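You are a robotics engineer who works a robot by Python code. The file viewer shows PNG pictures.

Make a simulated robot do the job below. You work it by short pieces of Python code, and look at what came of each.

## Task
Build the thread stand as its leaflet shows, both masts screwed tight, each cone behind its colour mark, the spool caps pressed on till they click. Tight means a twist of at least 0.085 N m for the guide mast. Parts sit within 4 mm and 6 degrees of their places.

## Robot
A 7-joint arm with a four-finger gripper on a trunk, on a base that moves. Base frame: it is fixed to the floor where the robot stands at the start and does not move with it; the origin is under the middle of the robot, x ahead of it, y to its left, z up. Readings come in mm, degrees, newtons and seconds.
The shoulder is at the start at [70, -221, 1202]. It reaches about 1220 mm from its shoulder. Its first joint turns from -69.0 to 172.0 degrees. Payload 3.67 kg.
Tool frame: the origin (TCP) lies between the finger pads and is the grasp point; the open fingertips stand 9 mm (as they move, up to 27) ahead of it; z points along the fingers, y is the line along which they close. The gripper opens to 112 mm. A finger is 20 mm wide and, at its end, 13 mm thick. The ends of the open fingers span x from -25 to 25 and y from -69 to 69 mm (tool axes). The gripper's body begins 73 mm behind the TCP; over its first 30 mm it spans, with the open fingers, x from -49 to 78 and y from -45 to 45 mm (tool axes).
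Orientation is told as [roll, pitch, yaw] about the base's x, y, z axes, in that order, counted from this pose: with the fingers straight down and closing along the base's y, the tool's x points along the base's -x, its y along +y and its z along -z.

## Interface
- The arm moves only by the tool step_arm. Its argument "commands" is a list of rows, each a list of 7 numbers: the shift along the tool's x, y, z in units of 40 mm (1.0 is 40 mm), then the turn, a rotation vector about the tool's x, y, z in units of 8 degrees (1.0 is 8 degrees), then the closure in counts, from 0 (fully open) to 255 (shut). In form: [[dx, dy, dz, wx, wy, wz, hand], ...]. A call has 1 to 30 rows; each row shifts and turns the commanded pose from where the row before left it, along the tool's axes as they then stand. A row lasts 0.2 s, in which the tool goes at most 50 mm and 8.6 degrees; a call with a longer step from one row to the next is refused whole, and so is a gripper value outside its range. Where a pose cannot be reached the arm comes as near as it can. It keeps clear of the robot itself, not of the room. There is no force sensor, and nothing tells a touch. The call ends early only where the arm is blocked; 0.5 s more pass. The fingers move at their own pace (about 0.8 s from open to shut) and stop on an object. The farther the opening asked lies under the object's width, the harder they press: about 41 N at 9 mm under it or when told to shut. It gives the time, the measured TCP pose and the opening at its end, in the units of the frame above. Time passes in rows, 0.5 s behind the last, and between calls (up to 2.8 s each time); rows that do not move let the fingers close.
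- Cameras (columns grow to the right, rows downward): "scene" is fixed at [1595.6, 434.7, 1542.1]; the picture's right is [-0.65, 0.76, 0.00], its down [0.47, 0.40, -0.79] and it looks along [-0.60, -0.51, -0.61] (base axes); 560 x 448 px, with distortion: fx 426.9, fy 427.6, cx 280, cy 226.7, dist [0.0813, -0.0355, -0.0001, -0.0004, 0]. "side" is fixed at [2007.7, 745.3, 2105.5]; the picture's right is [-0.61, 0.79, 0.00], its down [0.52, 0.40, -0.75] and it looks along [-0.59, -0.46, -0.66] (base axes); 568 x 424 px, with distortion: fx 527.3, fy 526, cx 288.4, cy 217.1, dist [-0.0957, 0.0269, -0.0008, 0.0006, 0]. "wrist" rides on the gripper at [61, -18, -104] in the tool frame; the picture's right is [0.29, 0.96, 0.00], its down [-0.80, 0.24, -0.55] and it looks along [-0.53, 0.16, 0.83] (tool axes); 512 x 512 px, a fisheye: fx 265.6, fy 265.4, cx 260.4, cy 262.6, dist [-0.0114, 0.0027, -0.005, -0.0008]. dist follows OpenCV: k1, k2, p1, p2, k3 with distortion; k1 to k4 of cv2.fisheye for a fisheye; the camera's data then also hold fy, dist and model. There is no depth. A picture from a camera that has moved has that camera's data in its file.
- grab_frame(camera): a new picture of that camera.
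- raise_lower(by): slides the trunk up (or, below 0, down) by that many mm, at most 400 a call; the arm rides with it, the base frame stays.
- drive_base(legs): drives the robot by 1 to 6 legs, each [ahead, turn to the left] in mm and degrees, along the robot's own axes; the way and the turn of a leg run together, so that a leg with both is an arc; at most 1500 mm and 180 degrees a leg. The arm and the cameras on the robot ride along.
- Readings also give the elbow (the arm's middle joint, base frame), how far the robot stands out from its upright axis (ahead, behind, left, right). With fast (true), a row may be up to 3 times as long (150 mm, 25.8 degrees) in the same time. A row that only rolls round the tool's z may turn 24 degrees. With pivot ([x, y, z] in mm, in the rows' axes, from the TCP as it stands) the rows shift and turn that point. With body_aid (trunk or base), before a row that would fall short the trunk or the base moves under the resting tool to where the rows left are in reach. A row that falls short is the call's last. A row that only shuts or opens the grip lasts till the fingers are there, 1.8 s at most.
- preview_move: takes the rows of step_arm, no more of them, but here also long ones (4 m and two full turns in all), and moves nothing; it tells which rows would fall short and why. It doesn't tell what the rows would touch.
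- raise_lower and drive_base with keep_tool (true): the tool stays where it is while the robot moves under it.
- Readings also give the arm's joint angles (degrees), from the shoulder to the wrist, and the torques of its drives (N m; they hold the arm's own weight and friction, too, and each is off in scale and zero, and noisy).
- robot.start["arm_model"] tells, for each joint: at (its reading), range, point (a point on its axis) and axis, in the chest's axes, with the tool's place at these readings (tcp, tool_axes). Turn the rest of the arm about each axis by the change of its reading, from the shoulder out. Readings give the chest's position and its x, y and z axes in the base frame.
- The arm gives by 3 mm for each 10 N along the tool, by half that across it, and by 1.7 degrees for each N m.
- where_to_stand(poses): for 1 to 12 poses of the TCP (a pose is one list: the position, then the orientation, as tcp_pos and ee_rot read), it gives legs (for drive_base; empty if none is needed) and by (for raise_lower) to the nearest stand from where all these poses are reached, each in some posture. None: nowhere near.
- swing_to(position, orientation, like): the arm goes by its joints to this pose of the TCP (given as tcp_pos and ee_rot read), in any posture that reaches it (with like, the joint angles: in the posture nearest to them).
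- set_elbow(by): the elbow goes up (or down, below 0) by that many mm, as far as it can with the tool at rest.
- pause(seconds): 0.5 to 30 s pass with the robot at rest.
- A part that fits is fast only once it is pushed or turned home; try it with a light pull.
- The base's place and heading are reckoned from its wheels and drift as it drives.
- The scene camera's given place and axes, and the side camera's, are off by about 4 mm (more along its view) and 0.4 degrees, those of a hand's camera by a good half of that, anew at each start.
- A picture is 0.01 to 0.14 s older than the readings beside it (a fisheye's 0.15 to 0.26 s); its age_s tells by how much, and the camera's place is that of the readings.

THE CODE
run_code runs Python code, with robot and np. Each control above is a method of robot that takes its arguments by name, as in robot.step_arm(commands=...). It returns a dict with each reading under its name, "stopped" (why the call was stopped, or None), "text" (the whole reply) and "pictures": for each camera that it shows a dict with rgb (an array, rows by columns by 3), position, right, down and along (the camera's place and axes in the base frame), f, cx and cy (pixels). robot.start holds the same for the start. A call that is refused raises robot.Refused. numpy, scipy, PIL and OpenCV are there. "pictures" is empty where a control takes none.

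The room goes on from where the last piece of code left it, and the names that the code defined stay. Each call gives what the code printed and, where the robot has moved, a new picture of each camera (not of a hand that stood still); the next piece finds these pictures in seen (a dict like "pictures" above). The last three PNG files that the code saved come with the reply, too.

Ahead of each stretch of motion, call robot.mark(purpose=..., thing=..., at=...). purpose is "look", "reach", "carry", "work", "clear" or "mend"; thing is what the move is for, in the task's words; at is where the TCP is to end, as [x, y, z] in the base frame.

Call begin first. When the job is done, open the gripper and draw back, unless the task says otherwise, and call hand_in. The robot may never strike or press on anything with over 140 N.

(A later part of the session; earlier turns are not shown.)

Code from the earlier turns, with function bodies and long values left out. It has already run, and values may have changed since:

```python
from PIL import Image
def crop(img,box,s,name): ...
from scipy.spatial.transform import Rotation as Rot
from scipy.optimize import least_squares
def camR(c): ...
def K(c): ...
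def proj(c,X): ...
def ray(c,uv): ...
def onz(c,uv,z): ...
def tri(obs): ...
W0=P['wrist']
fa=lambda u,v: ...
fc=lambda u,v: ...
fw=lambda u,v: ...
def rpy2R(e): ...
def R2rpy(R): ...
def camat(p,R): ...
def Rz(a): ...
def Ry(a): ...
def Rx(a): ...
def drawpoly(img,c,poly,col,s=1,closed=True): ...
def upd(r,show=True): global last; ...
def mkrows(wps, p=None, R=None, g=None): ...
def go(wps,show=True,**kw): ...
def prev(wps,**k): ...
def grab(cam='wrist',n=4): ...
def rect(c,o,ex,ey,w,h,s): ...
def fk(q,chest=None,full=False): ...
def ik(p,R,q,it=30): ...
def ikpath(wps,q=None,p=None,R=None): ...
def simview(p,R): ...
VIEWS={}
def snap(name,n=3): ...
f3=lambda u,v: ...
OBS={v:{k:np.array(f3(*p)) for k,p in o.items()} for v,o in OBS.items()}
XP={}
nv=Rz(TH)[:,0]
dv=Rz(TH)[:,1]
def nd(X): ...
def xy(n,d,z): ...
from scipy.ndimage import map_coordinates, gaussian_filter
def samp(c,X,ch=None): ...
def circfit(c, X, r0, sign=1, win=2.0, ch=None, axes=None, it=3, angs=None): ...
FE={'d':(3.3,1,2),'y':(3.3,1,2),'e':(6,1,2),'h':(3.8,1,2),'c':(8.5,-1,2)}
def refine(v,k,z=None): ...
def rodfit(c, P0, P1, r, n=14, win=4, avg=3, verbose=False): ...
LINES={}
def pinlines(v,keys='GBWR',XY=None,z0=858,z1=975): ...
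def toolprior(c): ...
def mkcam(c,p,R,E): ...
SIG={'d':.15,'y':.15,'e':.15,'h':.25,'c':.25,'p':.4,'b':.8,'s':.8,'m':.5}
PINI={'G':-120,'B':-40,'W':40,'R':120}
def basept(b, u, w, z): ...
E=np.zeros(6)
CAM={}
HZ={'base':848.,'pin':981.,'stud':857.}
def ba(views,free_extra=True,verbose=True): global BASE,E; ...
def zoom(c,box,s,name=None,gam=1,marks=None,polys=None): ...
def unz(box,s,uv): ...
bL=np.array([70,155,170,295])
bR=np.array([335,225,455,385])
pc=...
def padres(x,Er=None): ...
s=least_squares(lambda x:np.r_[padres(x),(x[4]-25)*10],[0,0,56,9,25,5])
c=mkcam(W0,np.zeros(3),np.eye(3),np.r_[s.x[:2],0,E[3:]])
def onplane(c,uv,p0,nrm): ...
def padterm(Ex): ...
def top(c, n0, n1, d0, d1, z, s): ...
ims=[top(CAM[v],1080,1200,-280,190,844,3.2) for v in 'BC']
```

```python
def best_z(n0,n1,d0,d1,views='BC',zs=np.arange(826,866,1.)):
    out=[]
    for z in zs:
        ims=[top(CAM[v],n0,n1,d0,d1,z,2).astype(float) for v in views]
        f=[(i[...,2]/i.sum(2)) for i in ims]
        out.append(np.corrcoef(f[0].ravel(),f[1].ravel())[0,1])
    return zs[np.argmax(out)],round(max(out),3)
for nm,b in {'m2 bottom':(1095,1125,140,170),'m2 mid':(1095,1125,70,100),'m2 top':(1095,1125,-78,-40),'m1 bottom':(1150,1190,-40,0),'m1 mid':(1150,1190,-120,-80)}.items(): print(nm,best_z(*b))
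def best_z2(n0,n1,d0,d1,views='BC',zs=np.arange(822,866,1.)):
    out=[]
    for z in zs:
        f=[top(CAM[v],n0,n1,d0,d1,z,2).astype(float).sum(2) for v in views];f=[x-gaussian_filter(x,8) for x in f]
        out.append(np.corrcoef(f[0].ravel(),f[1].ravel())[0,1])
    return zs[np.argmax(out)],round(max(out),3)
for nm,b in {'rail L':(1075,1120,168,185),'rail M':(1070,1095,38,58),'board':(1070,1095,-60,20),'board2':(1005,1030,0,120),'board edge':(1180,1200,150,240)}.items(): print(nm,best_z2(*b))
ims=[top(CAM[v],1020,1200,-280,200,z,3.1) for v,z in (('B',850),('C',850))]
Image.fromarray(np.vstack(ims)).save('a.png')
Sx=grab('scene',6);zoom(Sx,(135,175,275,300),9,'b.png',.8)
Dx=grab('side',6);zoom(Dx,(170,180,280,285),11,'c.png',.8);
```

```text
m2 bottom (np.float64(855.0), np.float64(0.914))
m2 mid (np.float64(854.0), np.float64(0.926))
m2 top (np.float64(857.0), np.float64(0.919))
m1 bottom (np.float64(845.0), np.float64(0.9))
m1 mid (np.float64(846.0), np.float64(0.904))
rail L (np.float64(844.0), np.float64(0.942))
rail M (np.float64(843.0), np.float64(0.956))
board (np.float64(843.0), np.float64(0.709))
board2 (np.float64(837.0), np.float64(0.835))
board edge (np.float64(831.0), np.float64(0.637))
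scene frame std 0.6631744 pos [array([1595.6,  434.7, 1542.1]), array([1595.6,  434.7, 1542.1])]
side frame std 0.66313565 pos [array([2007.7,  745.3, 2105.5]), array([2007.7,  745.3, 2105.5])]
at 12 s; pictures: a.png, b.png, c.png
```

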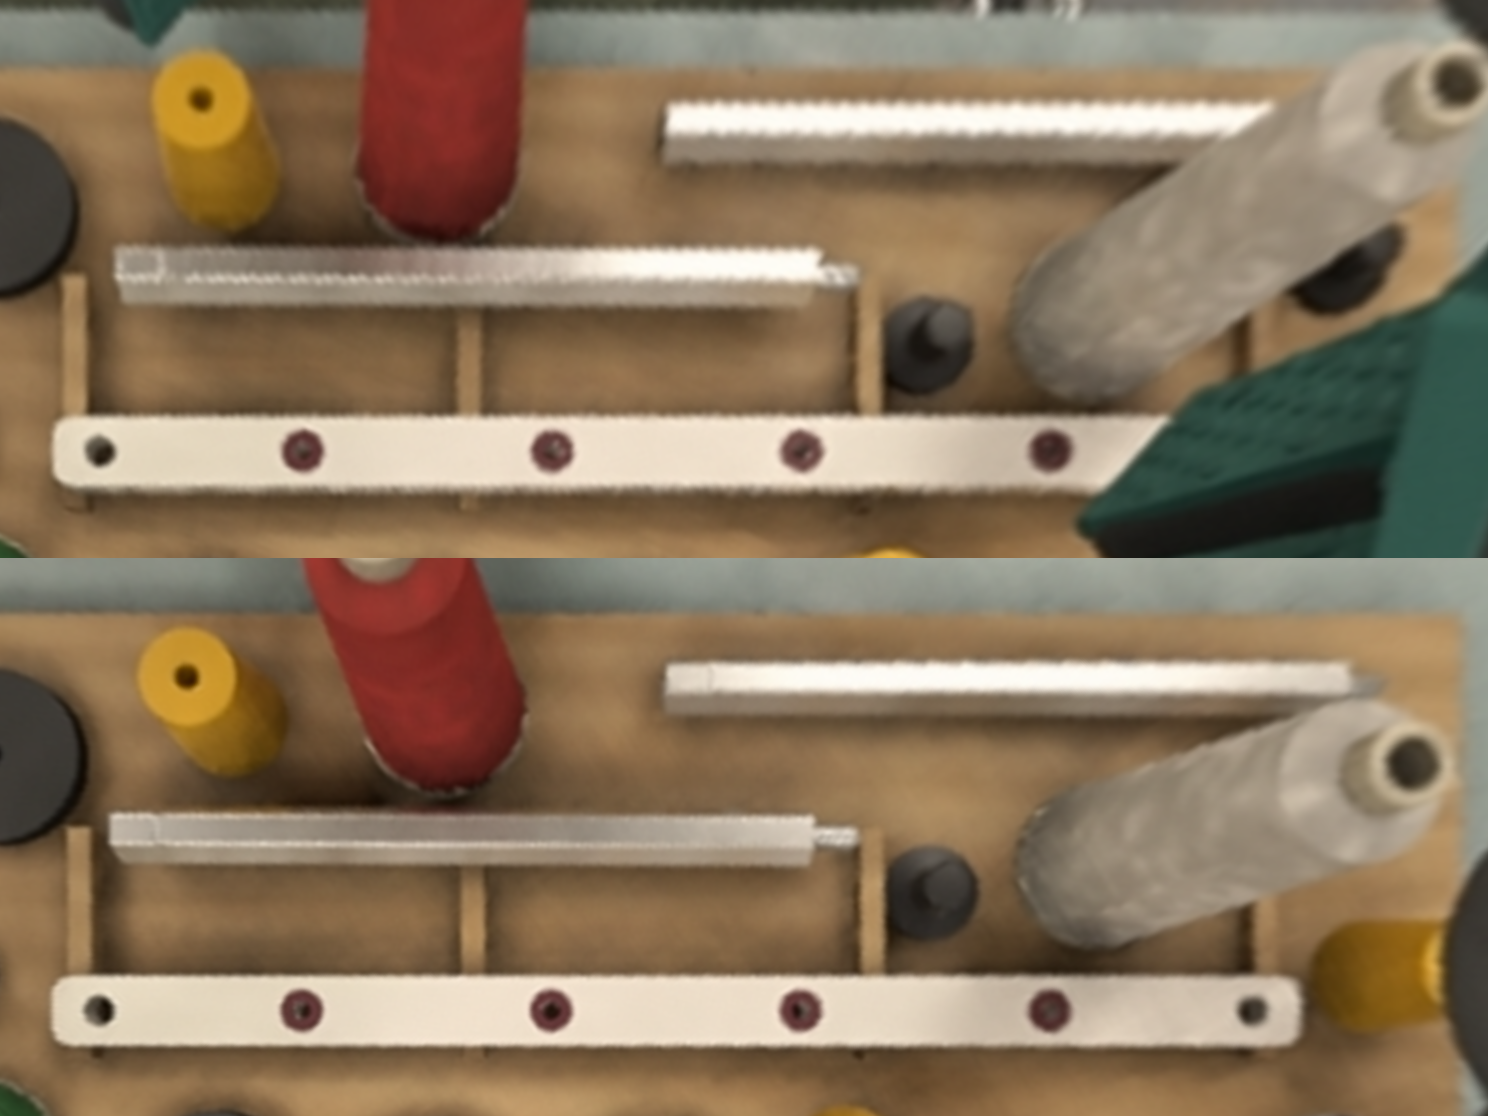

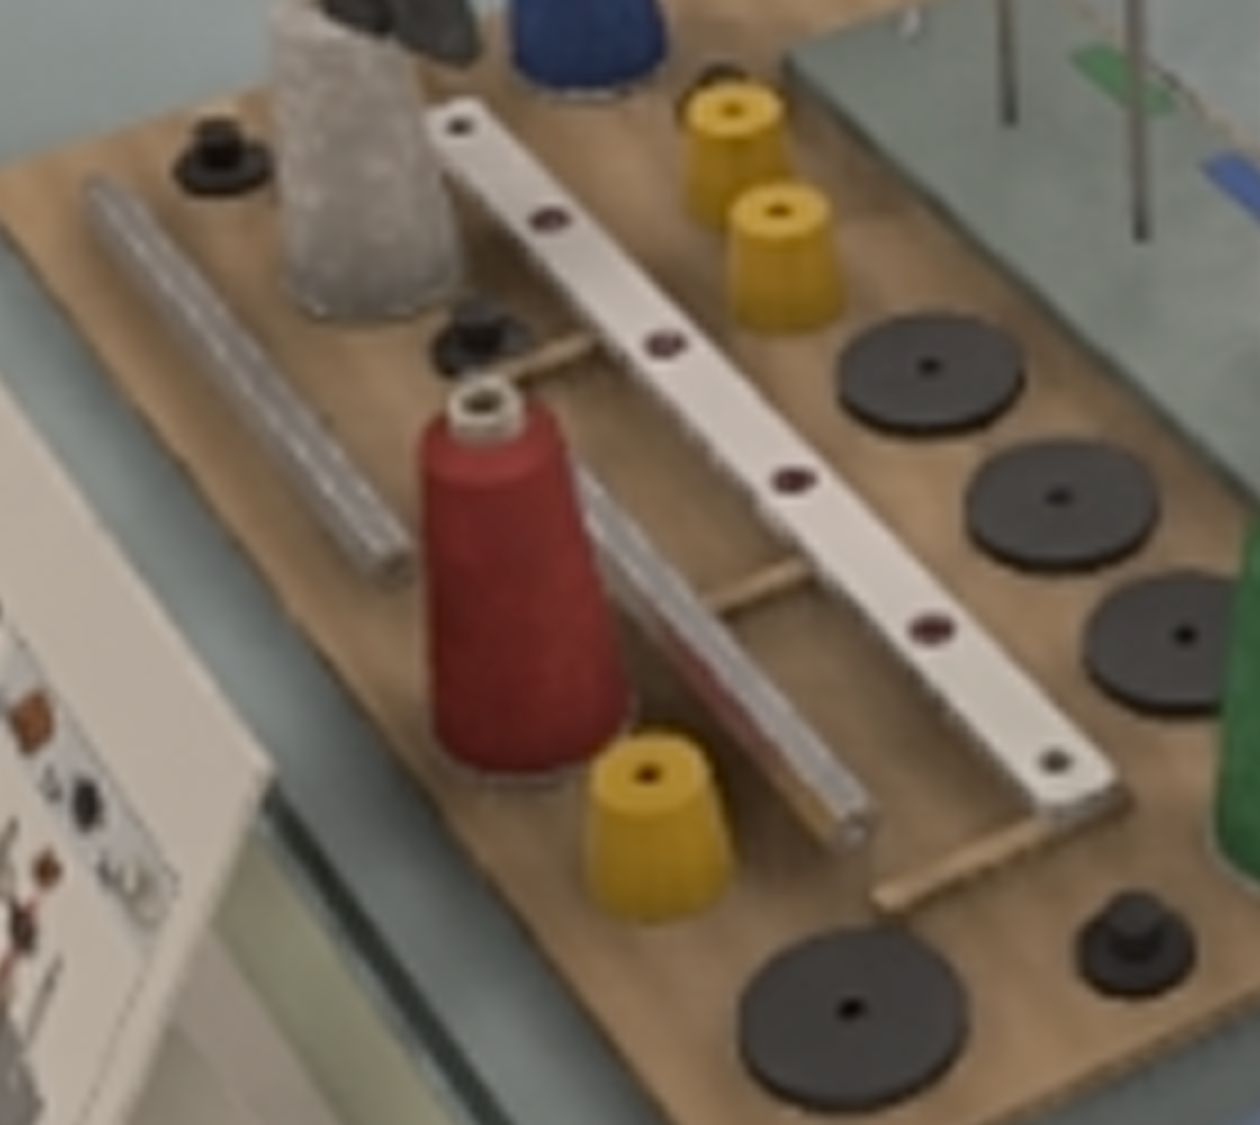

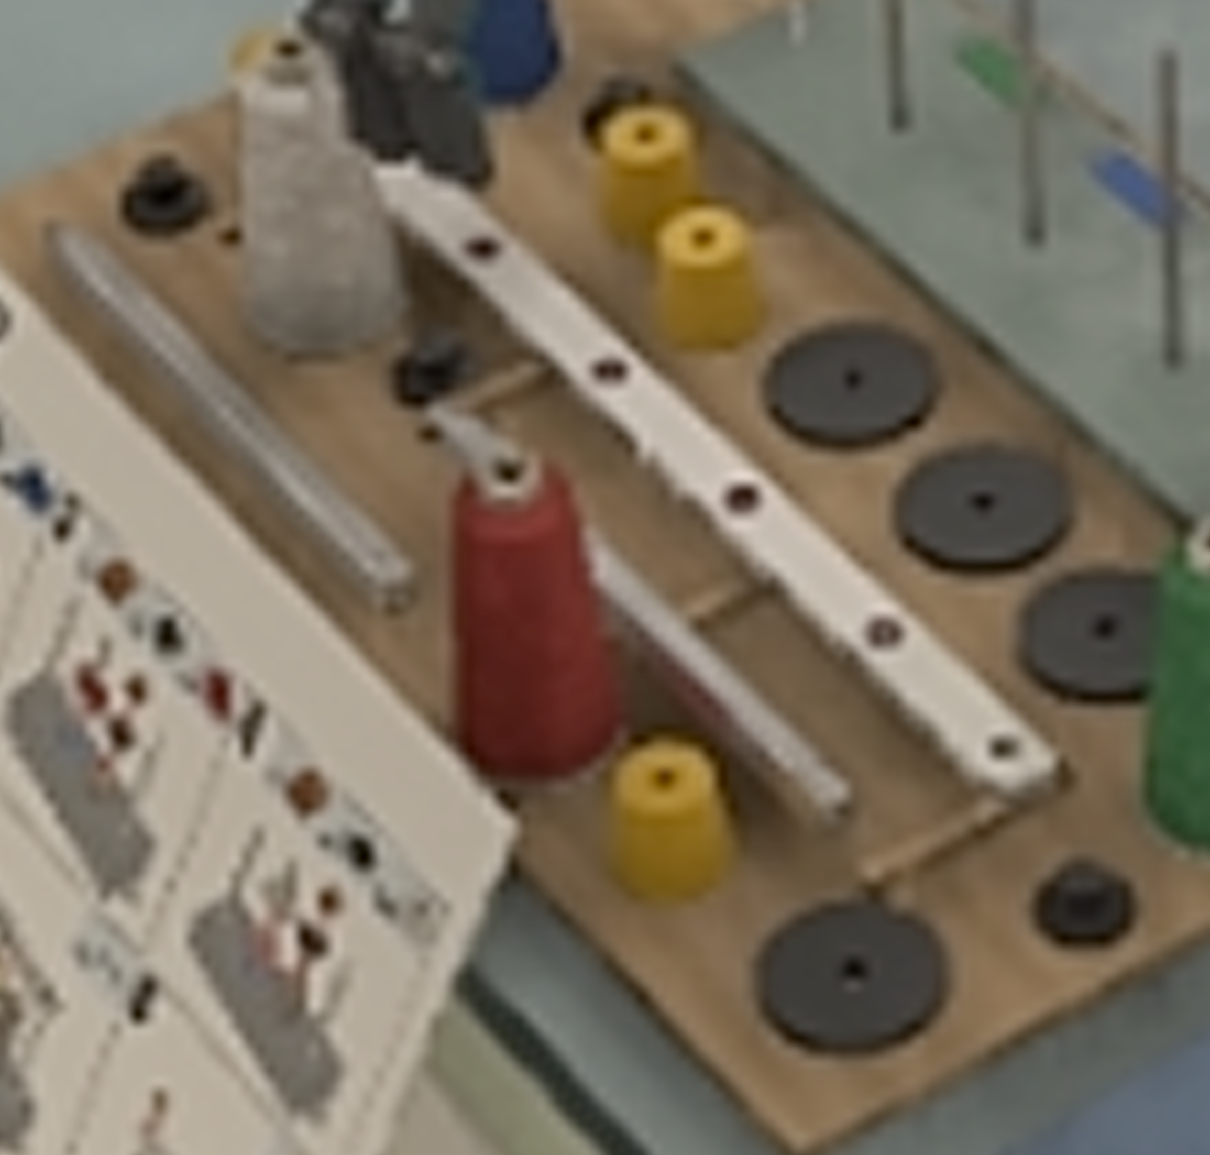

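```python
def fitrod(views,P0,P1,r,n=11,fixz=False,win=3):
    P0=np.array(P0,float);P1=np.array(P1,float);obs=[]
    for v in views:
        o=rodfit(CAM[v],P0,P1,r,n=n,win=win);obs.append((CAM[v],np.array([x[0] for x in o])))
        print(v,[(float(round(x[1],1)),float(round(x[2],1))) for x in o])
    a=(P1-P0)/np.linalg.norm(P1-P0);e1=np.cross(a,[0,0,1.]) if abs(a[2])<.9 else np.cross(a,[1.,0,0]);e1/=np.linalg.norm(e1);e2=np.cross(a,e1)
    def ends(x): return P0+x[0]*e1+x[1]*e2,P1+x[2]*e1+x[3]*e2
    def res(x):
        Q0,Q1=ends(x);r=[]
        for c,uv in obs:
            nr=np.cross(Q0-c['position'],Q1-c['position']);nr/=np.linalg.norm(nr);r.append(ray(c,uv)@nr*265)
        return np.r_[np.concatenate(r),x*.02]
    s=least_squares(res,np.zeros(4),loss='cauchy',f_scale=.2);Q=ends(s.x);print(nd(Q[0]),nd(Q[1]),'res',np.median(np.abs(s.fun)).round(2));return Q
M2=fitrod('ABC',xy(1109.5,150,852),xy(1109.5,-55,852),8.1)
M1=fitrod('BC',xy(1161,-25,844),xy(1161,-170,844),8.1)
def hexpolys(P0,P1,up,R=8.08,col=(255,0,255),phase=0):
    a=(P1-P0)/np.linalg.norm(P1-P0);e1=np.cross(a,up);e1/=np.linalg.norm(e1);e2=np.cross(e1,a)
    an=np.radians(np.arange(7)*60+phase);ring=R*(np.cos(an)[:,None]*e1+np.sin(an)[:,None]*e2)
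    return [(P0+ring,col),(P1+ring,col)]
def ext(M,d0,d1):
    a,b=nd(M[0]),nd(M[1]);f=lambda d:xy(*(a+(b-a)*(d-a[1])/(b[1]-a[1])));return f(d0),f(d1)
pl=hexpolys(*ext(M2,161,-61),[0,0,1])+hexpolys(*ext(M1,-17,-239),[0,0,1])
ims=[zoom(CAM['C'],b,12,polys=pl) for b in[(240,190,340,250),(320,45,420,105)]]
Image.fromarray(np.vstack(ims)).save('a.png')
ims=[zoom(CAM['B'],b,12,polys=pl) for b in[(195,225,295,285),(330,160,430,220)]]
Image.fromarray(np.vstack(ims)).save('b.png')
```

```text
A [(0.7, 7.6), (0.6, 7.6), (0.6, 7.8), (0.4, 8.3), (0.6, 8.3), (0.5, 8.1), (0.4, 7.8), (0.5, 7.8), (0.2, 8.1), (-0.5, 7.6), (-2.4, 7.6)]
B [(0.6, 8.0), (0.2, 8.2), (0.2, 8.3), (0.3, 8.0), (-0.0, 8.2), (0.1, 8.2), (-0.1, 8.1), (-0.1, 7.9), (-0.1, 8.1), (-0.3, 8.2), (-0.3, 7.9)]
C [(-0.4, 7.7), (-0.4, 7.9), (-0.5, 7.9), (-0.5, 7.9), (-0.7, 7.9), (-0.9, 7.8), (-1.0, 7.7), (-1.0, 7.7), (-1.2, 7.8), (-1.2, 7.7), (-1.3, 7.8)]
[1108.6  150.   854.4] [1107.4  -55.   855.2] res 0.05
B [(0.2, 7.7), (0.2, 7.9), (0.1, 8.0), (-0.0, 8.1), (0.1, 7.8), (-0.1, 8.2), (-0.1, 8.0), (-0.0, 8.0), (-0.1, 8.2), (-0.0, 7.9), (-0.3, 8.1)]
C [(-0.9, 7.8), (-0.8, 7.7), (-0.9, 7.8), (-0.8, 7.8), (-0.8, 7.9), (-0.8, 7.8), (-0.8, 8.0), (-0.8, 8.0), (-0.9, 7.9), (-0.9, 8.0), (-0.9, 8.0)]
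[1158.5  -25.   848. ] [1159.1 -170.   846.5] res 0.04
at 12 s; pictures: a.png, b.png
```

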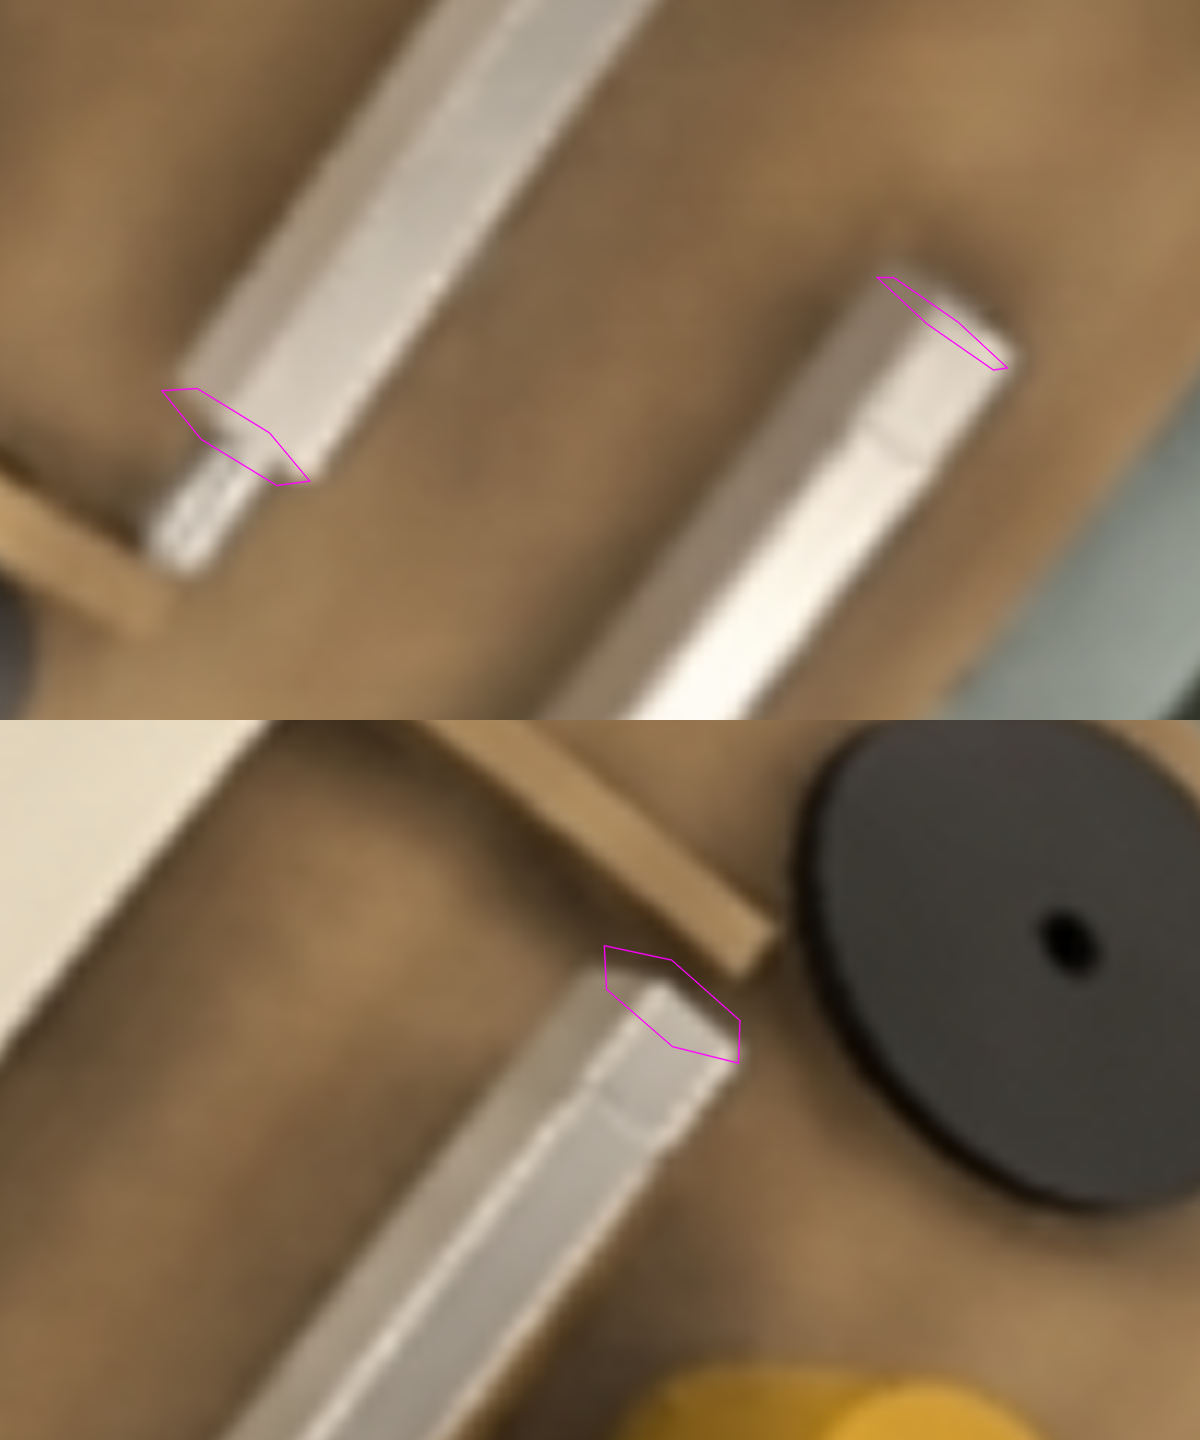

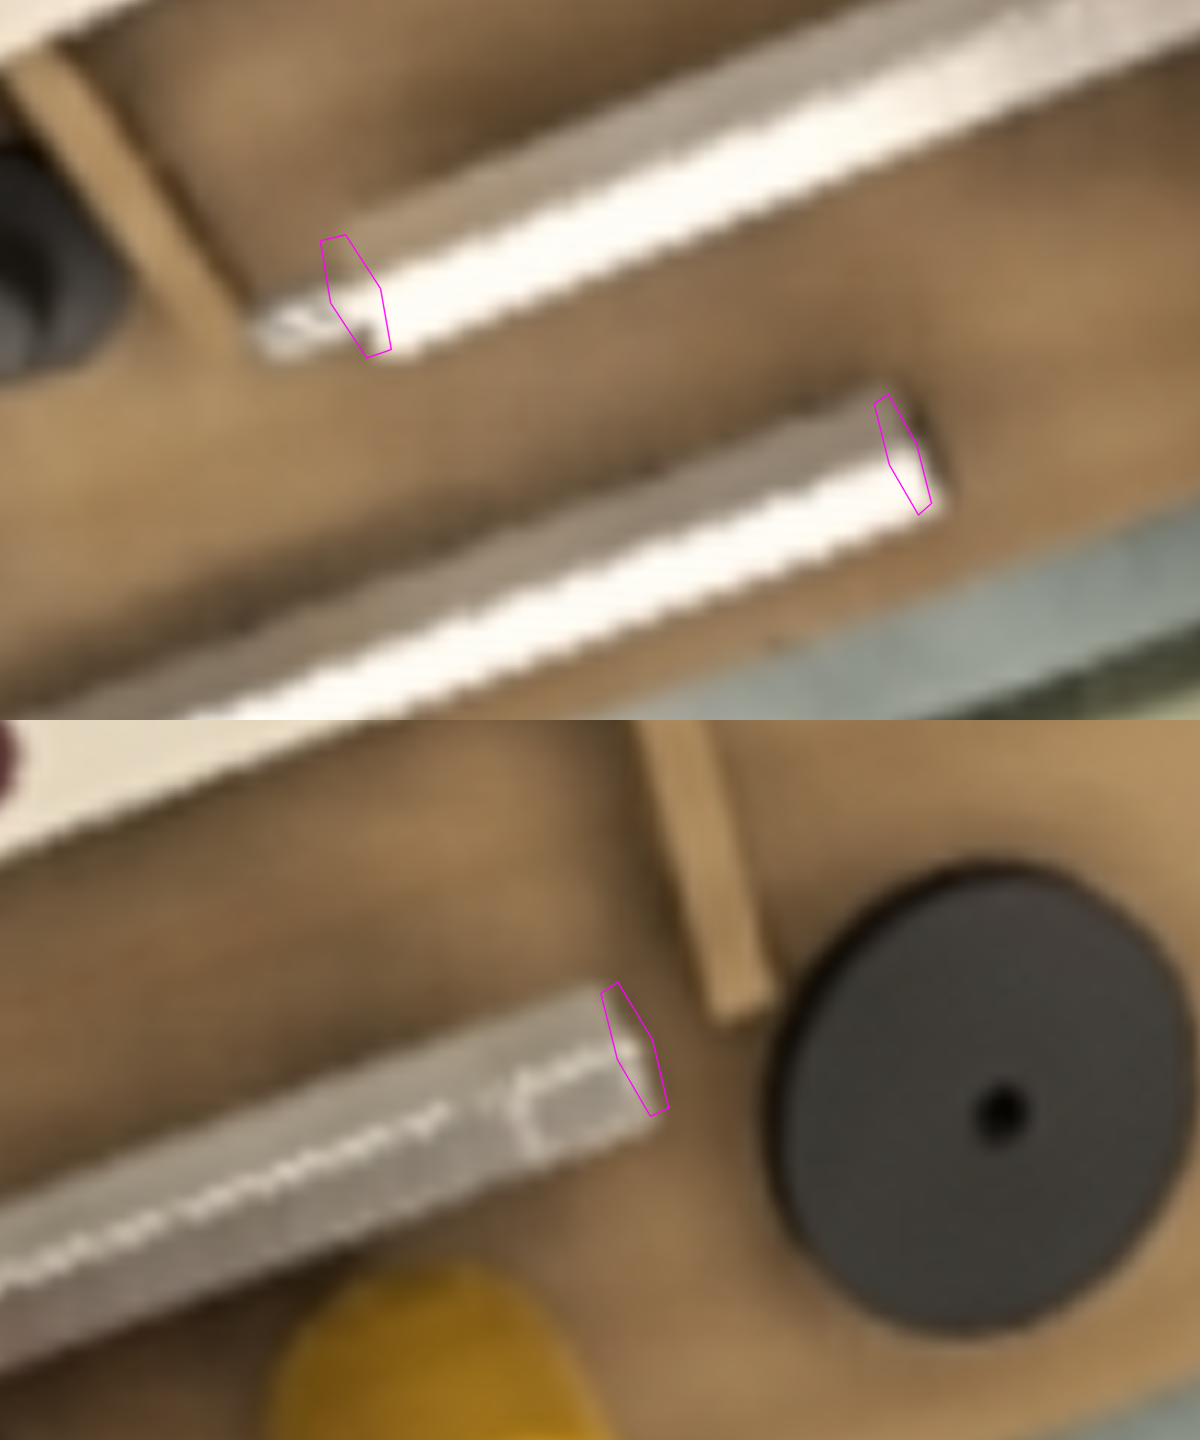

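```python
OFF=np.array([2.0,-0.3,-0.6])   # true minus commanded so far
Rg=rpy2R((0,40,-104.7))
robot.mark(purpose='reach',thing='guide mast',at=xy(1109,-5,873).round().tolist())
go([dict(p=xy(1109,-5,935)-OFF,R=Rg,g=170,v=20)])
D=snap('D');crop(D['rgb'],(0,0,512,400),3,'a.png')
```

```text
t 13.9 tcp [1070.7, -283.7, 935.0] rot [-0.1, 40.1, -104.7] open 37.5 stop None 
  q [112.3, 54.6, 47.0, 94.8, -36.8, -41.1, 111.4] tau [38.51, -10.12, 19.91, -3.06, 1.01, 0.25, 0.05] chest [268.4, -0.2, 1200.5]
  err [ 0.5 -0.6 -0.6] [0.1 0.  0.1] rows 5
D cam in tool [  59.6  -17.8 -104.6] [0.09, 0.13, -0.1]
at 14 s; pictures: scene, wrist, side, a.png
```

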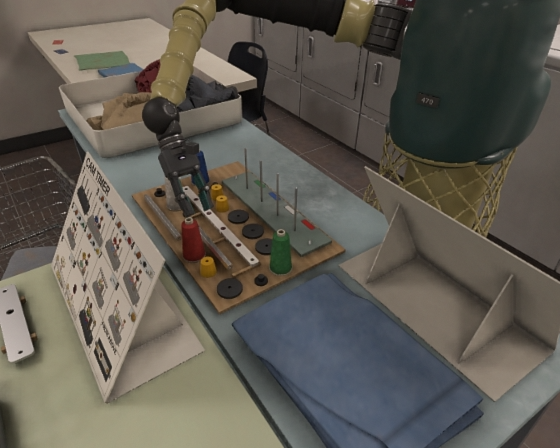

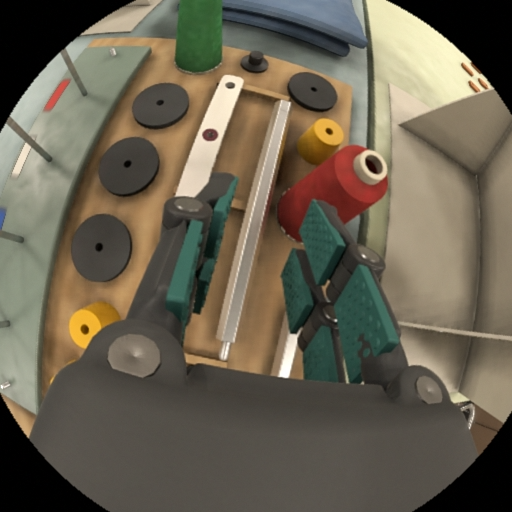

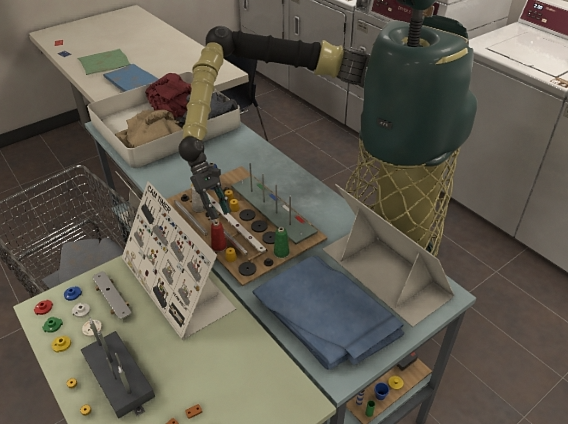

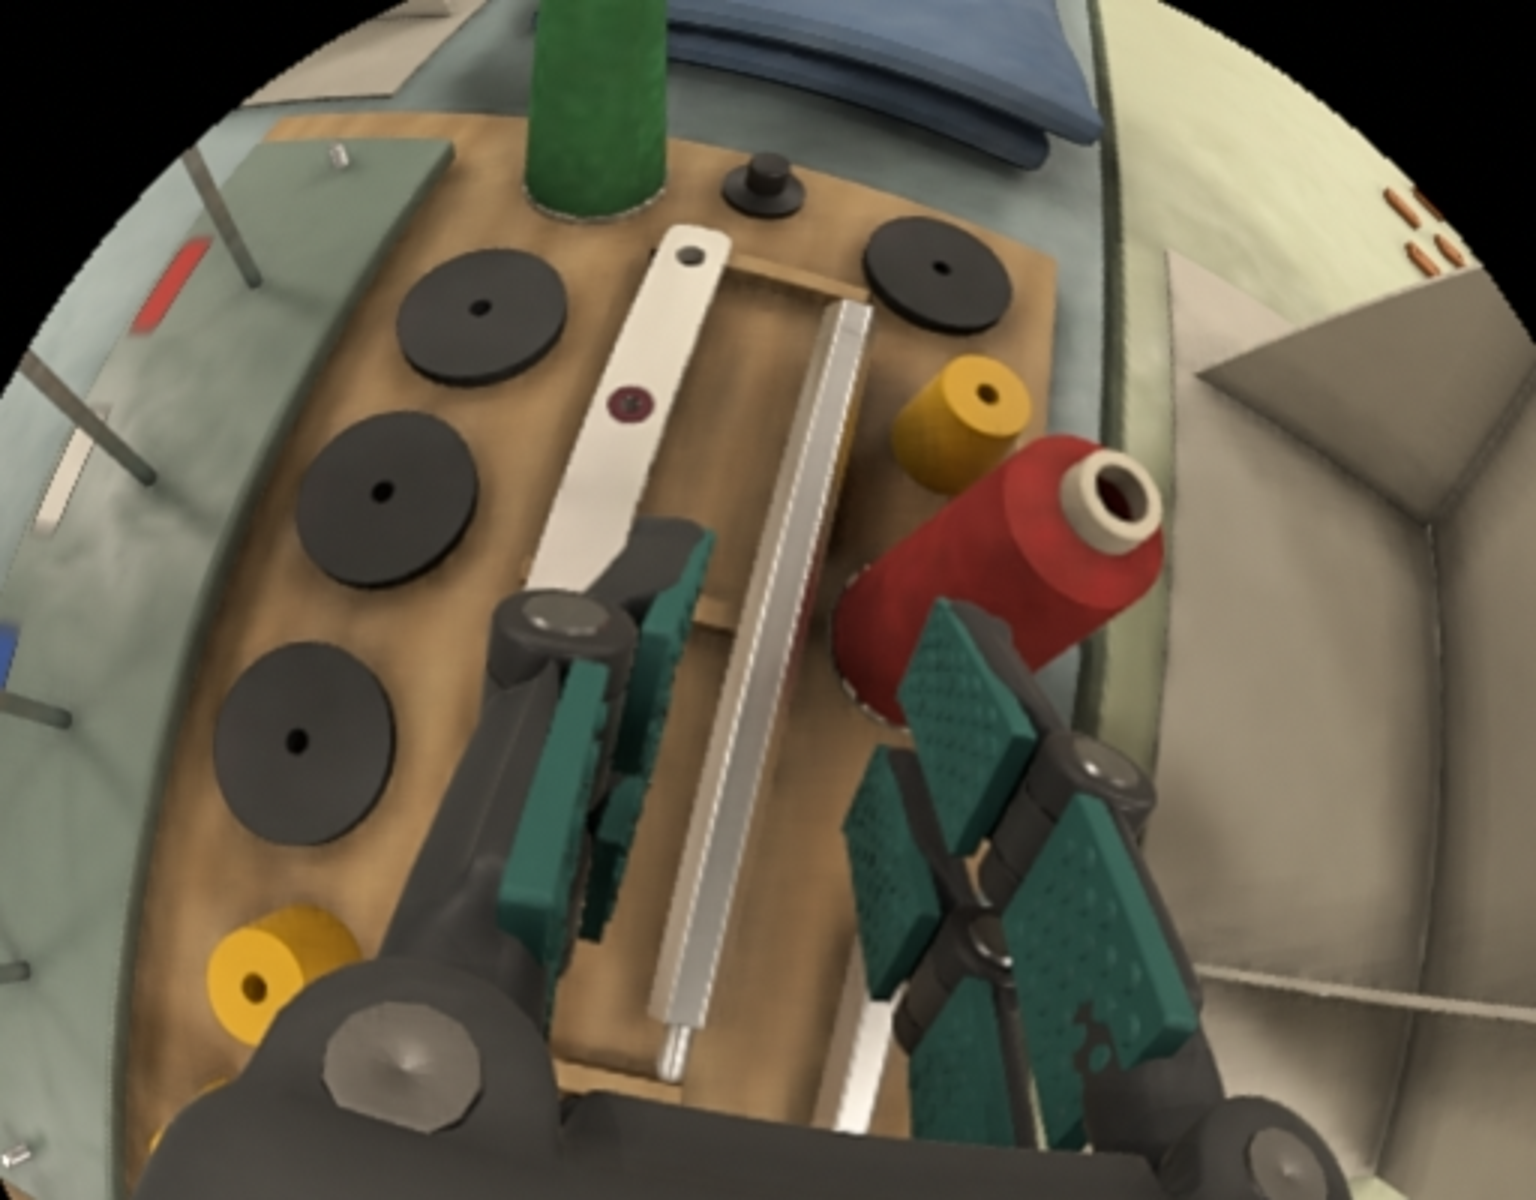

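```python
RTRUE={'d':3.45,'y':3.5,'e':6.65,'h':4.6,'c':5.6}
def auto(v,keys,pins='',cam=None,verbose=True):
    c=cam or mkcam(VIEWS[v],*toolprior(VIEWS[v]),E);OBS.setdefault(v,{})
    for k in keys:
        r0,sg,win=FE[k[0]];q=proj(c,XP[k])[0]
        X,r,e=circfit(c,XP[k],RTRUE[k[0]],sg,2.4,(0,0,1) if k[0]=='c' else None,it=2)
        X,r,e=circfit(c,X,RTRUE[k[0]],sg,1.5,(0,0,1) if k[0]=='c' else None,it=2)
        ok=abs(r-RTRUE[k[0]])<.5 and e<.25
        if ok: OBS[v][k]=proj(c,X)[0]
        if verbose: print(k,'r%.2f e%.2f'%(r,e),(proj(c,X)[0]-q).round(1),'' if ok else 'BAD',end=' | ')
    CAM[v]=c
    if verbose: print()
    for k in pins:
        X=XP['b'+k];o=rodfit(c,[X[0],X[1],PZ0.get(k,858)],[X[0],X[1],975],2.9,win=3)
        if len(o)<4: continue
        off=np.array([x[1] for x in o]);s=np.array([x[3] for x in o])
        f=least_squares(lambda p:p[0]+p[1]*s-off,[np.median(off),0],loss='cauchy',f_scale=.2);ok=np.abs(f.fun)<.3
        LINES[v,k]=np.array([x[0] for x,g in zip(o,ok) if g])
        if verbose: print(k,off.round(1),ok.sum())
PZ0={}
auto('D',['d1','d2','d3','d4','y2','y3','cRed','e4','h2'],'WR')
ba('ABCD',verbose=True)
M2=fitrod('BCD',xy(1109,150,852),xy(1108,-55,852),8.0)
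M2=fitrod('CD',xy(1109,150,852),xy(1108,-55,852),8.0)
cT=mkcam(D,np.zeros(3),np.eye(3),E)
print('tips',onplane(cT,[f3(941,597),f3(897,697),f3(878,746),f3(842,828)],(0,18.9,0),np.array([0,1.,0])),onplane(cT,f3(714,535),(24.8,0,0),np.array([1.,0,0])),onplane(cT,f3(941,597),(24.8,0,0),np.array([1.,0,0])))
pl=hexpolys(*ext(M2,160,-60),[0,0,1])
ims=[zoom(CAM['D'],b,12,polys=pl) for b in[(200,320,260,370),(255,85,315,135)]]
Image.fromarray(np.hstack(ims)).save('a.png')
```

```text
d1 r3.51 e0.04 [-0.1  3.9]  | d2 r3.42 e0.06 [-0.4  3.8]  | d3 r3.53 e0.03 [-0.7  3.2]  | d4 r3.16 e0.17 [-0.2  2.2]  | y2 r3.64 e0.04 [0.8 4.3]  | y3 r3.56 e0.05 [-0.5  3.8]  | cRed r6.31 e0.36 [-4.  -2.1] BAD | e4 r6.72 e0.08 [-0.6  3.9]  | h2 r4.79 e0.08 [-0.7  3.3]  | 
W [2.3 2.3 2.3 2.3 2.3 2.3] 6
R [2.1 2.1 2.1 2.1 2.2] 5
E [-0.8, -0.79, 0.98, -0.16, 0.12, -0.01] sd [0.18, 0.22, 0.21, 0.07, 0.06, 0.08]
base [876.3, -215.52, -14.71] [847.7 980.4 856.1  43.8] sd [0.43, 0.52, 0.1, 0.67, 0.5, 1.38, 0.26] {'c': np.float64(945.7), 'd': np.float64(841.9), 'e': np.float64(851.1), 'y': np.float64(869.8)}
A dpose [-0.34, -0.49, -0.16, 0.09, -0.06, 0.02] true-cmd [ 1.7 -0.8 -2.4] [0.06, -0.08, 0.32]
    {'pG': (-0.2, 0.1), 'pB': (0.1, -0.2), 'pW': (-0.1, 0.2), 'pR': (-0.3, -0.1), 'bG': (0.8, 0.0), 'bB': (0.2, -0.1), 'bW': (-0.1, -0.1), 'bR': (-0.5, 0.6), 's1': (-0.5, 0.0), 's2': (0.1, 0.0), 'd1': (0.0, -0.1), 'd2': (-0.0, -0.0), 'd3': (-0.2, 0.1), 'd4': (0.1, 0.0), 'y1': (0.0, -0.0), 'y2': (0.0, -0.1), 'y3': (-0.0, 0.0), 'cGreen': (-0.1, -0.0), 'cRed': (0.2, 0.1), 'cBlue': (-0.0, -0.0), 'e3': (-0.0, -0.1), 'e4': (0.1, 0.0), 'h2': (-0.1, 0.0), 'mG': (-0.2, -0.2), 'mB': (-0.1, 0.1), 'mW': (-0.3, 0.1), 'mR': (-0.4, 0.2), 'LG': -0.0, 'LB': 0.0, 'LW': -0.01, 'LR': -0.02}
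B dpose [-0.61, -0.72, -0.08, 0.06, -0.01, -0.03] true-cmd [ 1.6 -1.8  0.2] [0.3, -0.04, 0.07]
    {'pG': (0.1, -0.2), 'pB': (-0.1, 0.1), 'pW': (0.1, 0.1), 'bG': (0.2, -0.1), 'bB': (-0.1, -0.1), 'bW': (-0.3, 0.1), 'bR': (-0.5, 0.1), 's1': (1.2, -0.4), 's2': (0.5, -0.5), 'd1': (-0.0, 0.0), 'd2': (0.0, 0.1), 'd3': (0.0, -0.0), 'd4': (0.0, 0.0), 'y2': (-0.1, 0.0), 'y3': (0.0, -0.1), 'cGreen': (0.1, -0.0), 'cRed': (-0.0, 0.1), 'cWhite': (-0.0, -0.0), 'e1': (-0.0, -0.0), 'e2': (0.0, -0.1), 'e3': (0.1, 0.0), 'e4': (-0.1, 0.0), 'h2': (-0.1, -0.0), 'mG': (0.2, -0.1), 'mB': (-0.1, 0.1), 'mW': (-0.1, 0.0), 'LG': 0.02, 'LB': -0.03, 'LW': 0.03, 'LR': -0.01}
C dpose [0.69, 0.08, -0.46, -0.04, 0.01, -0.05] true-cmd [ 2.1  0.2 -0.7] [0.11, -0.17, 0.24]
    {'pG': (0.0, -0.4), 'pB': (-0.2, 0.2), 'bG': (0.4, -0.3), 'bB': (0.2, 0.3), 'bW': (-0.2, 0.4), 'd1': (0.0, 0.0), 'd2': (-0.0, -0.0), 'd3': (-0.1, -0.1), 'd4': (0.1, -0.1), 'y2': (0.1, 0.2), 'y3': (-0.1, 0.1), 'cRed': (-0.1, 0.0), 'cWhite': (0.0, 0.0), 'e1': (0.0, 0.0), 'e2': (0.0, 0.1), 'e3': (-0.0, 0.0), 'e4': (-0.1, 0.1), 'h2': (-0.1, -0.0), 'h1': (-0.0, -0.0), 'mG': (0.1, 0.1), 'mB': (-0.1, 0.1), 'mW': (-0.2, -0.4), 'LG': -0.03, 'LB': 0.06, 'LW': 0.05}
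D dpose [0.29, 2.42, 0.85, 0.06, 0.03, -0.01] true-cmd [1.  1.3 0.1] [0.21, 0.0, 0.11]
    {'d1': (0.0, -0.0), 'd2': (-0.0, -0.1), 'd3': (0.1, -0.0), 'd4': (-0.1, 0.3), 'y2': (-0.0, -0.1), 'y3': (0.1, -0.1), 'e4': (0.0, -0.1), 'h2': (0.1, -0.1), 'LW': -0.21, 'LR': 0.11}
B [(0.9, 8.0), (0.5, 8.2), (0.6, 8.2), (0.8, 8.0), (0.6, 8.2), (0.7, 8.1), (0.7, 8.1), (0.6, 7.9), (0.7, 8.1), (0.6, 8.1), (0.7, 7.9)]
C [(0.1, 7.7), (0.1, 7.9), (0.1, 7.9), (0.2, 7.8), (-0.0, 7.9), (-0.0, 7.8), (-0.0, 7.8), (-0.0, 7.7), (-0.1, 7.8), (-0.0, 7.7), (-0.1, 7.8)]
D [(-0.3, 7.5), (-0.3, 7.5), (-0.2, 7.5), (-0.2, 7.5), (-0.2, 7.5), (-0.1, 7.5), (-0.3, 7.5), (-0.2, 7.5), (-0.2, 7.5), (-0.2, 7.5), (-0.2, 7.5)]
[1108.5  150.   854.5] [1107.6  -55.   854.1] res 0.05
C [(0.1, 7.7), (0.1, 7.9), (0.1, 7.9), (0.2, 7.8), (-0.0, 7.9), (-0.0, 7.8), (-0.0, 7.8), (-0.0, 7.7), (-0.1, 7.8), (-0.0, 7.7), (-0.1, 7.8)]
D [(-0.3, 7.5), (-0.3, 7.5), (-0.2, 7.5), (-0.2, 7.5), (-0.2, 7.5), (-0.1, 7.5), (-0.3, 7.5), (-0.2, 7.5), (-0.2, 7.5), (-0.2, 7.5), (-0.2, 7.5)]
[1108.5  150.   854.9] [1107.7  -55.   852.8] res 0.02
tips [[ 25.7  18.9  19.2]
 [  5.3  18.9  21. ]
 [ -4.7  18.9  20.2]
 [-24.5  18.9  21.1]] [ 24.8 -19.2  19.8] [24.8 19.9 22.5]
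at 14 s; pictures: a.png
```

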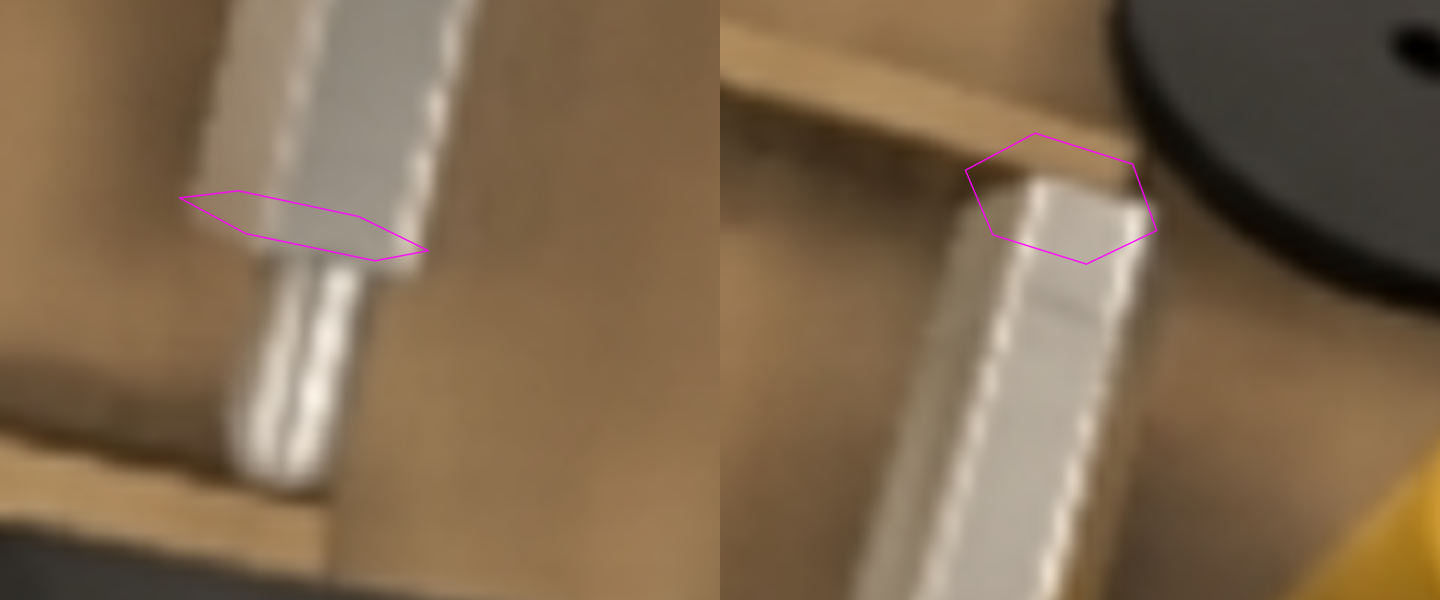

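```python
PADOBS=[(X,uv,.5) for X,uv in zip([(xx,s*56.2,8.5) for s in(-1,1) for xx in (24.8,5.1,-5.1,-24.8)],pc)]
ba('ABCD',verbose=False)
auto('D',['d1','d2','d3','d4','y2','y3','cRed','e4','h2'],'WR',cam=CAM['D'])
ba('ABCD',verbose=False)
dz=HZ['base']-847.7;print(dz)
for k in sorted(XP): print(k,nd(XP[k]),end='; ')
print()
def cornertri(d): 
    X,e=tri([(CAM[v],uv) for v,uv in d.items()]);print(nd(X),e);return X
# top-face corners of the near mast, in C and D
c1=cornertri({'C':unz(np.array([330,50]),12,(541,197)),'D':unz(np.array([255,85]),12,(1035-720,178))})
c2=cornertri({'C':unz(np.array([330,50]),12,(624,268)),'D':unz(np.array([255,85]),12,(1140-720,205))})
c3=cornertri({'C':unz(np.array([240,190]),12,(318,478)),'D':unz(np.array([200,320]),12,(400,282))})
c4=cornertri({'C':unz(np.array([240,190]),12,(172,572)),'D':unz(np.array([200,320]),12,(272,490))})
M2=fitrod('BCD',xy(1109,150,848),xy(1108,-55,848),7.6)
cT=mkcam(D,np.zeros(3),np.eye(3),E)
print('tips',onplane(cT,[f3(941,597),f3(897,697),f3(878,746),f3(842,828)],(0,19.2,0),np.array([0,1.,0])))
```

```text
E [-0.78, -0.78, 5.53, -0.16, 0.11, -0.02] sd [0.18, 0.22, 0.21, 0.07, 0.06, 0.08]
base [876.74, -215.18, -14.7] [843.4 976.1 851.8  43.8] sd [0.44, 0.43, 0.1, 0.65, 0.47, 1.37, 0.26] {'c': np.float64(941.4), 'd': np.float64(837.7), 'e': np.float64(846.9), 'y': np.float64(865.6)}
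A dpose [-0.51, 0.09, 0.01, 0.1, -0.05, 0.02] true-cmd [ 1.6 -0.2 -2.2] [0.07, -0.08, 0.32]
B dpose [-0.32, -0.19, 0.13, 0.07, -0.01, -0.03] true-cmd [ 1.9 -1.2  0.5] [0.31, -0.04, 0.07]
C dpose [1.12, -0.01, -0.27, -0.03, 0.01, -0.04] true-cmd [ 2.6  0.1 -0.5] [0.12, -0.18, 0.24]
D dpose [-0.0, 0.1, 0.12, 0.02, 0.03, 0.01] true-cmd [ 0.7 -1.  -0.6] [0.17, 0.01, 0.13]
d1 r3.53 e0.04 [-0.  0.]  | d2 r3.45 e0.06 [0. 0.]  | d3 r3.56 e0.03 [-0.1  0.1]  | d4 r3.24 e0.09 [-0.1  0.2]  | y2 r3.68 e0.03 [0.  0.1]  | y3 r3.59 e0.05 [-0.  0.]  | cRed r5.81 e0.05 [0.1 1. ]  | e4 r6.78 e0.08 [-0.  0.]  | h2 r4.83 e0.09 [-0.1  0.2]  | 
W [0.2 0.2 0.3 0.3 0.2 0.2] 6
R [0.2 0.2 0.1 0.1 0.2] 5
E [-0.81, -0.95, 5.57, -0.2, 0.12, -0.07] sd [0.18, 0.22, 0.21, 0.07, 0.06, 0.08]
base [876.85, -215.33, -14.66] [843.2 975.9 851.6  43.8] sd [0.44, 0.44, 0.09, 0.65, 0.47, 1.36, 0.26] {'c': np.float64(941.2), 'd': np.float64(837.7), 'e': np.float64(847.0), 'y': np.float64(865.9)}
A dpose [-0.55, 0.02, -0.0, 0.07, -0.06, 0.01] true-cmd [ 1.5 -0.2 -2.2] [0.04, -0.09, 0.31]
B dpose [-0.24, -0.27, 0.05, 0.06, 0.0, -0.04] true-cmd [ 1.9 -1.3  0.4] [0.3, -0.03, 0.06]
C dpose [1.23, -0.08, -0.35, -0.0, 0.03, -0.04] true-cmd [ 2.7  0.  -0.6] [0.15, -0.15, 0.25]
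D dpose [-0.08, 0.34, 0.3, -0.0, -0.03, 0.02] true-cmd [ 0.6 -0.8 -0.4] [0.15, -0.05, 0.13]
-4.538634605269181
bB [902.7 -28.1 843.2]; bG [ 902.6 -108.1  843.2]; bR [903.1 131.9 843.2]; bW [902.9  51.9 843.2]; baseB [944.2 218.  839.7]; baseD [ 846.4 -195.9  845.9]; boardB [1190.7  253.3  829.2]; cBlue [ 991.4 -238.   941.2]; cGreen [1004.1  214.5  941.2]; cRed [1155.3   58.1  941.2]; cWhite [1103.5 -162.   941.2]; d1 [987.9 -14.7 837.7]; d2 [988.2  62.1 837.7]; d3 [992.  134.6 837.7]; d4 [1139.4  208.2  837.7]; e1 [1054.2 -137.8  847. ]; e2 [1054.2  -57.9  847. ]; e3 [1054.2   22.1  847. ]; e4 [1054.2  102.1  847. ]; h1 [1054.1 -202.7  847. ]; h2 [1054.2  167.2  847. ]; m1b [1168.7  -19.1  833.8]; m2b [1109.5  159.8  852.3]; mB [858.9 -28.1 843.5]; mG [ 858.8 -108.1  843.5]; mR [859.2 131.9 843.5]; mW [859.1  51.9 843.5]; pB [902.7 -28.1 975.9]; pG [ 902.6 -108.1  975.9]; pR [903.1 131.9 975.9]; pW [902.9  51.9 975.9]; s1 [ 902.5 -173.1  851.6]; s2 [903.2 196.9 851.6]; y1 [ 988.3 -135.7  865.9]; y2 [1003.3  -77.   865.9]; y3 [1153.4  130.6  865.9]; 
[1106.3  161.4  851.7] [array([-0.1, -0. ]), array([ 0.1, -0. ])]
[1115.1  160.1  854.3] [array([-0.4, -0.2]), array([ 0.5, -0.1])]
[1114.4  -59.6  856.1] [array([-0.7,  0.3]), array([ 0.8, -0.8])]
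[1109.7  -75.8  851.1] [array([-0.5,  0.3]), array([ 0.5, -0.6])]
B [(1.0, 8.0), (0.7, 8.1), (0.8, 8.1), (1.0, 8.0), (0.8, 8.1), (1.0, 8.1), (0.9, 8.1), (0.9, 7.9), (1.0, 8.1), (0.9, 8.1), (1.0, 7.9)]
C [(0.3, 7.7), (0.3, 7.9), (0.4, 7.9), (0.4, 7.8), (0.3, 7.8), (0.3, 7.8), (0.3, 7.7), (0.3, 7.7), (0.3, 7.8), (0.4, 7.7), (0.3, 7.8)]
D [(-0.1, 7.2), (-0.0, 7.3), (-0.0, 7.4), (-0.0, 7.5), (0.2, 7.5), (0.2, 7.5), (0.1, 7.4), (0.2, 7.5), (0.2, 7.3), (0.2, 7.3), (0.2, 7.3)]
[1108.8  150.   850.4] [1108.   -55.   849.9] res 0.06
tips [[ 25.4  19.2  24.8]
 [  4.9  19.2  26.5]
 [ -5.1  19.2  25.7]
 [-25.1  19.2  26.5]]
at 14 s; pictures: none, as the robot has not moved
```

```python
def corr(v):
    # offsets between true (from the picture) and commanded pose
    c=CAM[v];return c['Tp']-VIEWS[v]['cp'],c['TR']@VIEWS[v]['cR'].T
def cmd(p,R,v,**k):
    dp,dR=corr(v);return dict(p=np.array(p)-dp,R=dR.T@R,**k)
def pnp(v,verbose=True):
    c=VIEWS[v];p0,R0_=toolprior(c);ks=[k for k in OBS[v] if k in XP]
    def cam(x): return mkcam(c,p0+x[:3],Rot.from_rotvec(np.radians(x[3:])).as_matrix()@R0_,E)
    def res(x,det=None):
        cc=cam(x);r=[x[:3]/.8,x[3:]/.1]
        if ks:
            e=proj(cc,[XP[k] for k in ks])-np.array([OBS[v][k] for k in ks]);r.append((e/np.array([SIG.get(k[0],.3) for k in ks])[:,None]).ravel())
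            if det is not None: det.update({k:tuple(ee.round(1).tolist()) for k,ee in zip(ks,e)})
        for k in PINI:
            if (v,k) in LINES and len(LINES[v,k]):
                nrm=np.cross([0,0,1.],XP['p'+k]-cc['position']);nrm/=np.linalg.norm(nrm);e=ray(cc,LINES[v,k])@nrm*265.6;r.append(e/.3)
                if det is not None: det['L'+k]=round(float(e.mean()),2)
        return np.concatenate(r)
    s=least_squares(res,np.zeros(6),loss='soft_l1',f_scale=1.5);CAM[v]=cam(s.x);det={};res(s.x,det)
    sd=np.sqrt(np.diag(np.linalg.inv(s.jac.T@s.jac)))
    if verbose: print(v,'true',nd(CAM[v]['Tp']),R2rpy(CAM[v]['TR']).round(2).tolist(),'dpose',s.x.round(2).tolist(),'sd',sd.round(2).tolist(),'true-cmd',nd(corr(v)[0]),'\n  ',det)
    return CAM[v]
robot.mark(purpose='reach',thing='guide mast',at=xy(1108.8,-6,871).round().tolist())
w=cmd(xy(1108.8,-6,871),rpy2R((0,40,-104.8)),'D',v=22)
go([w,dict(g=255,n=1)])
G=snap('G');crop(G['rgb'],(0,0,512,400),3,'a.png')
```

```text
Traceback (most recent call last):
  File "code27", line 25, in <module>
    w=cmd(xy(1108.8,-6,871),rpy2R((0,40,-104.8)),'D',v=22)
TypeError: cmd() got multiple values for argument 'v'
at 14 s; pictures: none, as the robot has not moved
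```

```python
def cmd(p,R,view,**k):
    dp,dR=corr(view);return dict(p=np.array(p)-dp,R=dR.T@R,**k)
robot.mark(purpose='reach',thing='guide mast',at=xy(1108.8,-6,871).round().tolist())
w=cmd(xy(1108.8,-6,871),rpy2R((0,40,-104.8)),'D',v=22)
go([w,dict(n=1),dict(g=255,n=1)])
G=snap('G');crop(G['rgb'],(0,0,512,400),3,'a.png')
```

```text
t 16.0 tcp [1073.6, -282.7, 871.5] rot [0.2, 40.0, -104.8] open 18.1 stop None 
  q [105.4, 53.6, 48.7, 92.9, -37.4, -37.5, 108.7] tau [40.95, -7.63, 19.8, -1.73, 0.72, 0.27, 0.05] chest [267.9, -0.1, 1204.2]
  err [2.5 0.9 0.1] [ 0.1 -0.2  0. ] rows 5
G cam in tool [  60.8  -18.9 -102.6] [-0.04, 0.01, -0.14]
at 16 s; pictures: scene, wrist, side, a.png
```

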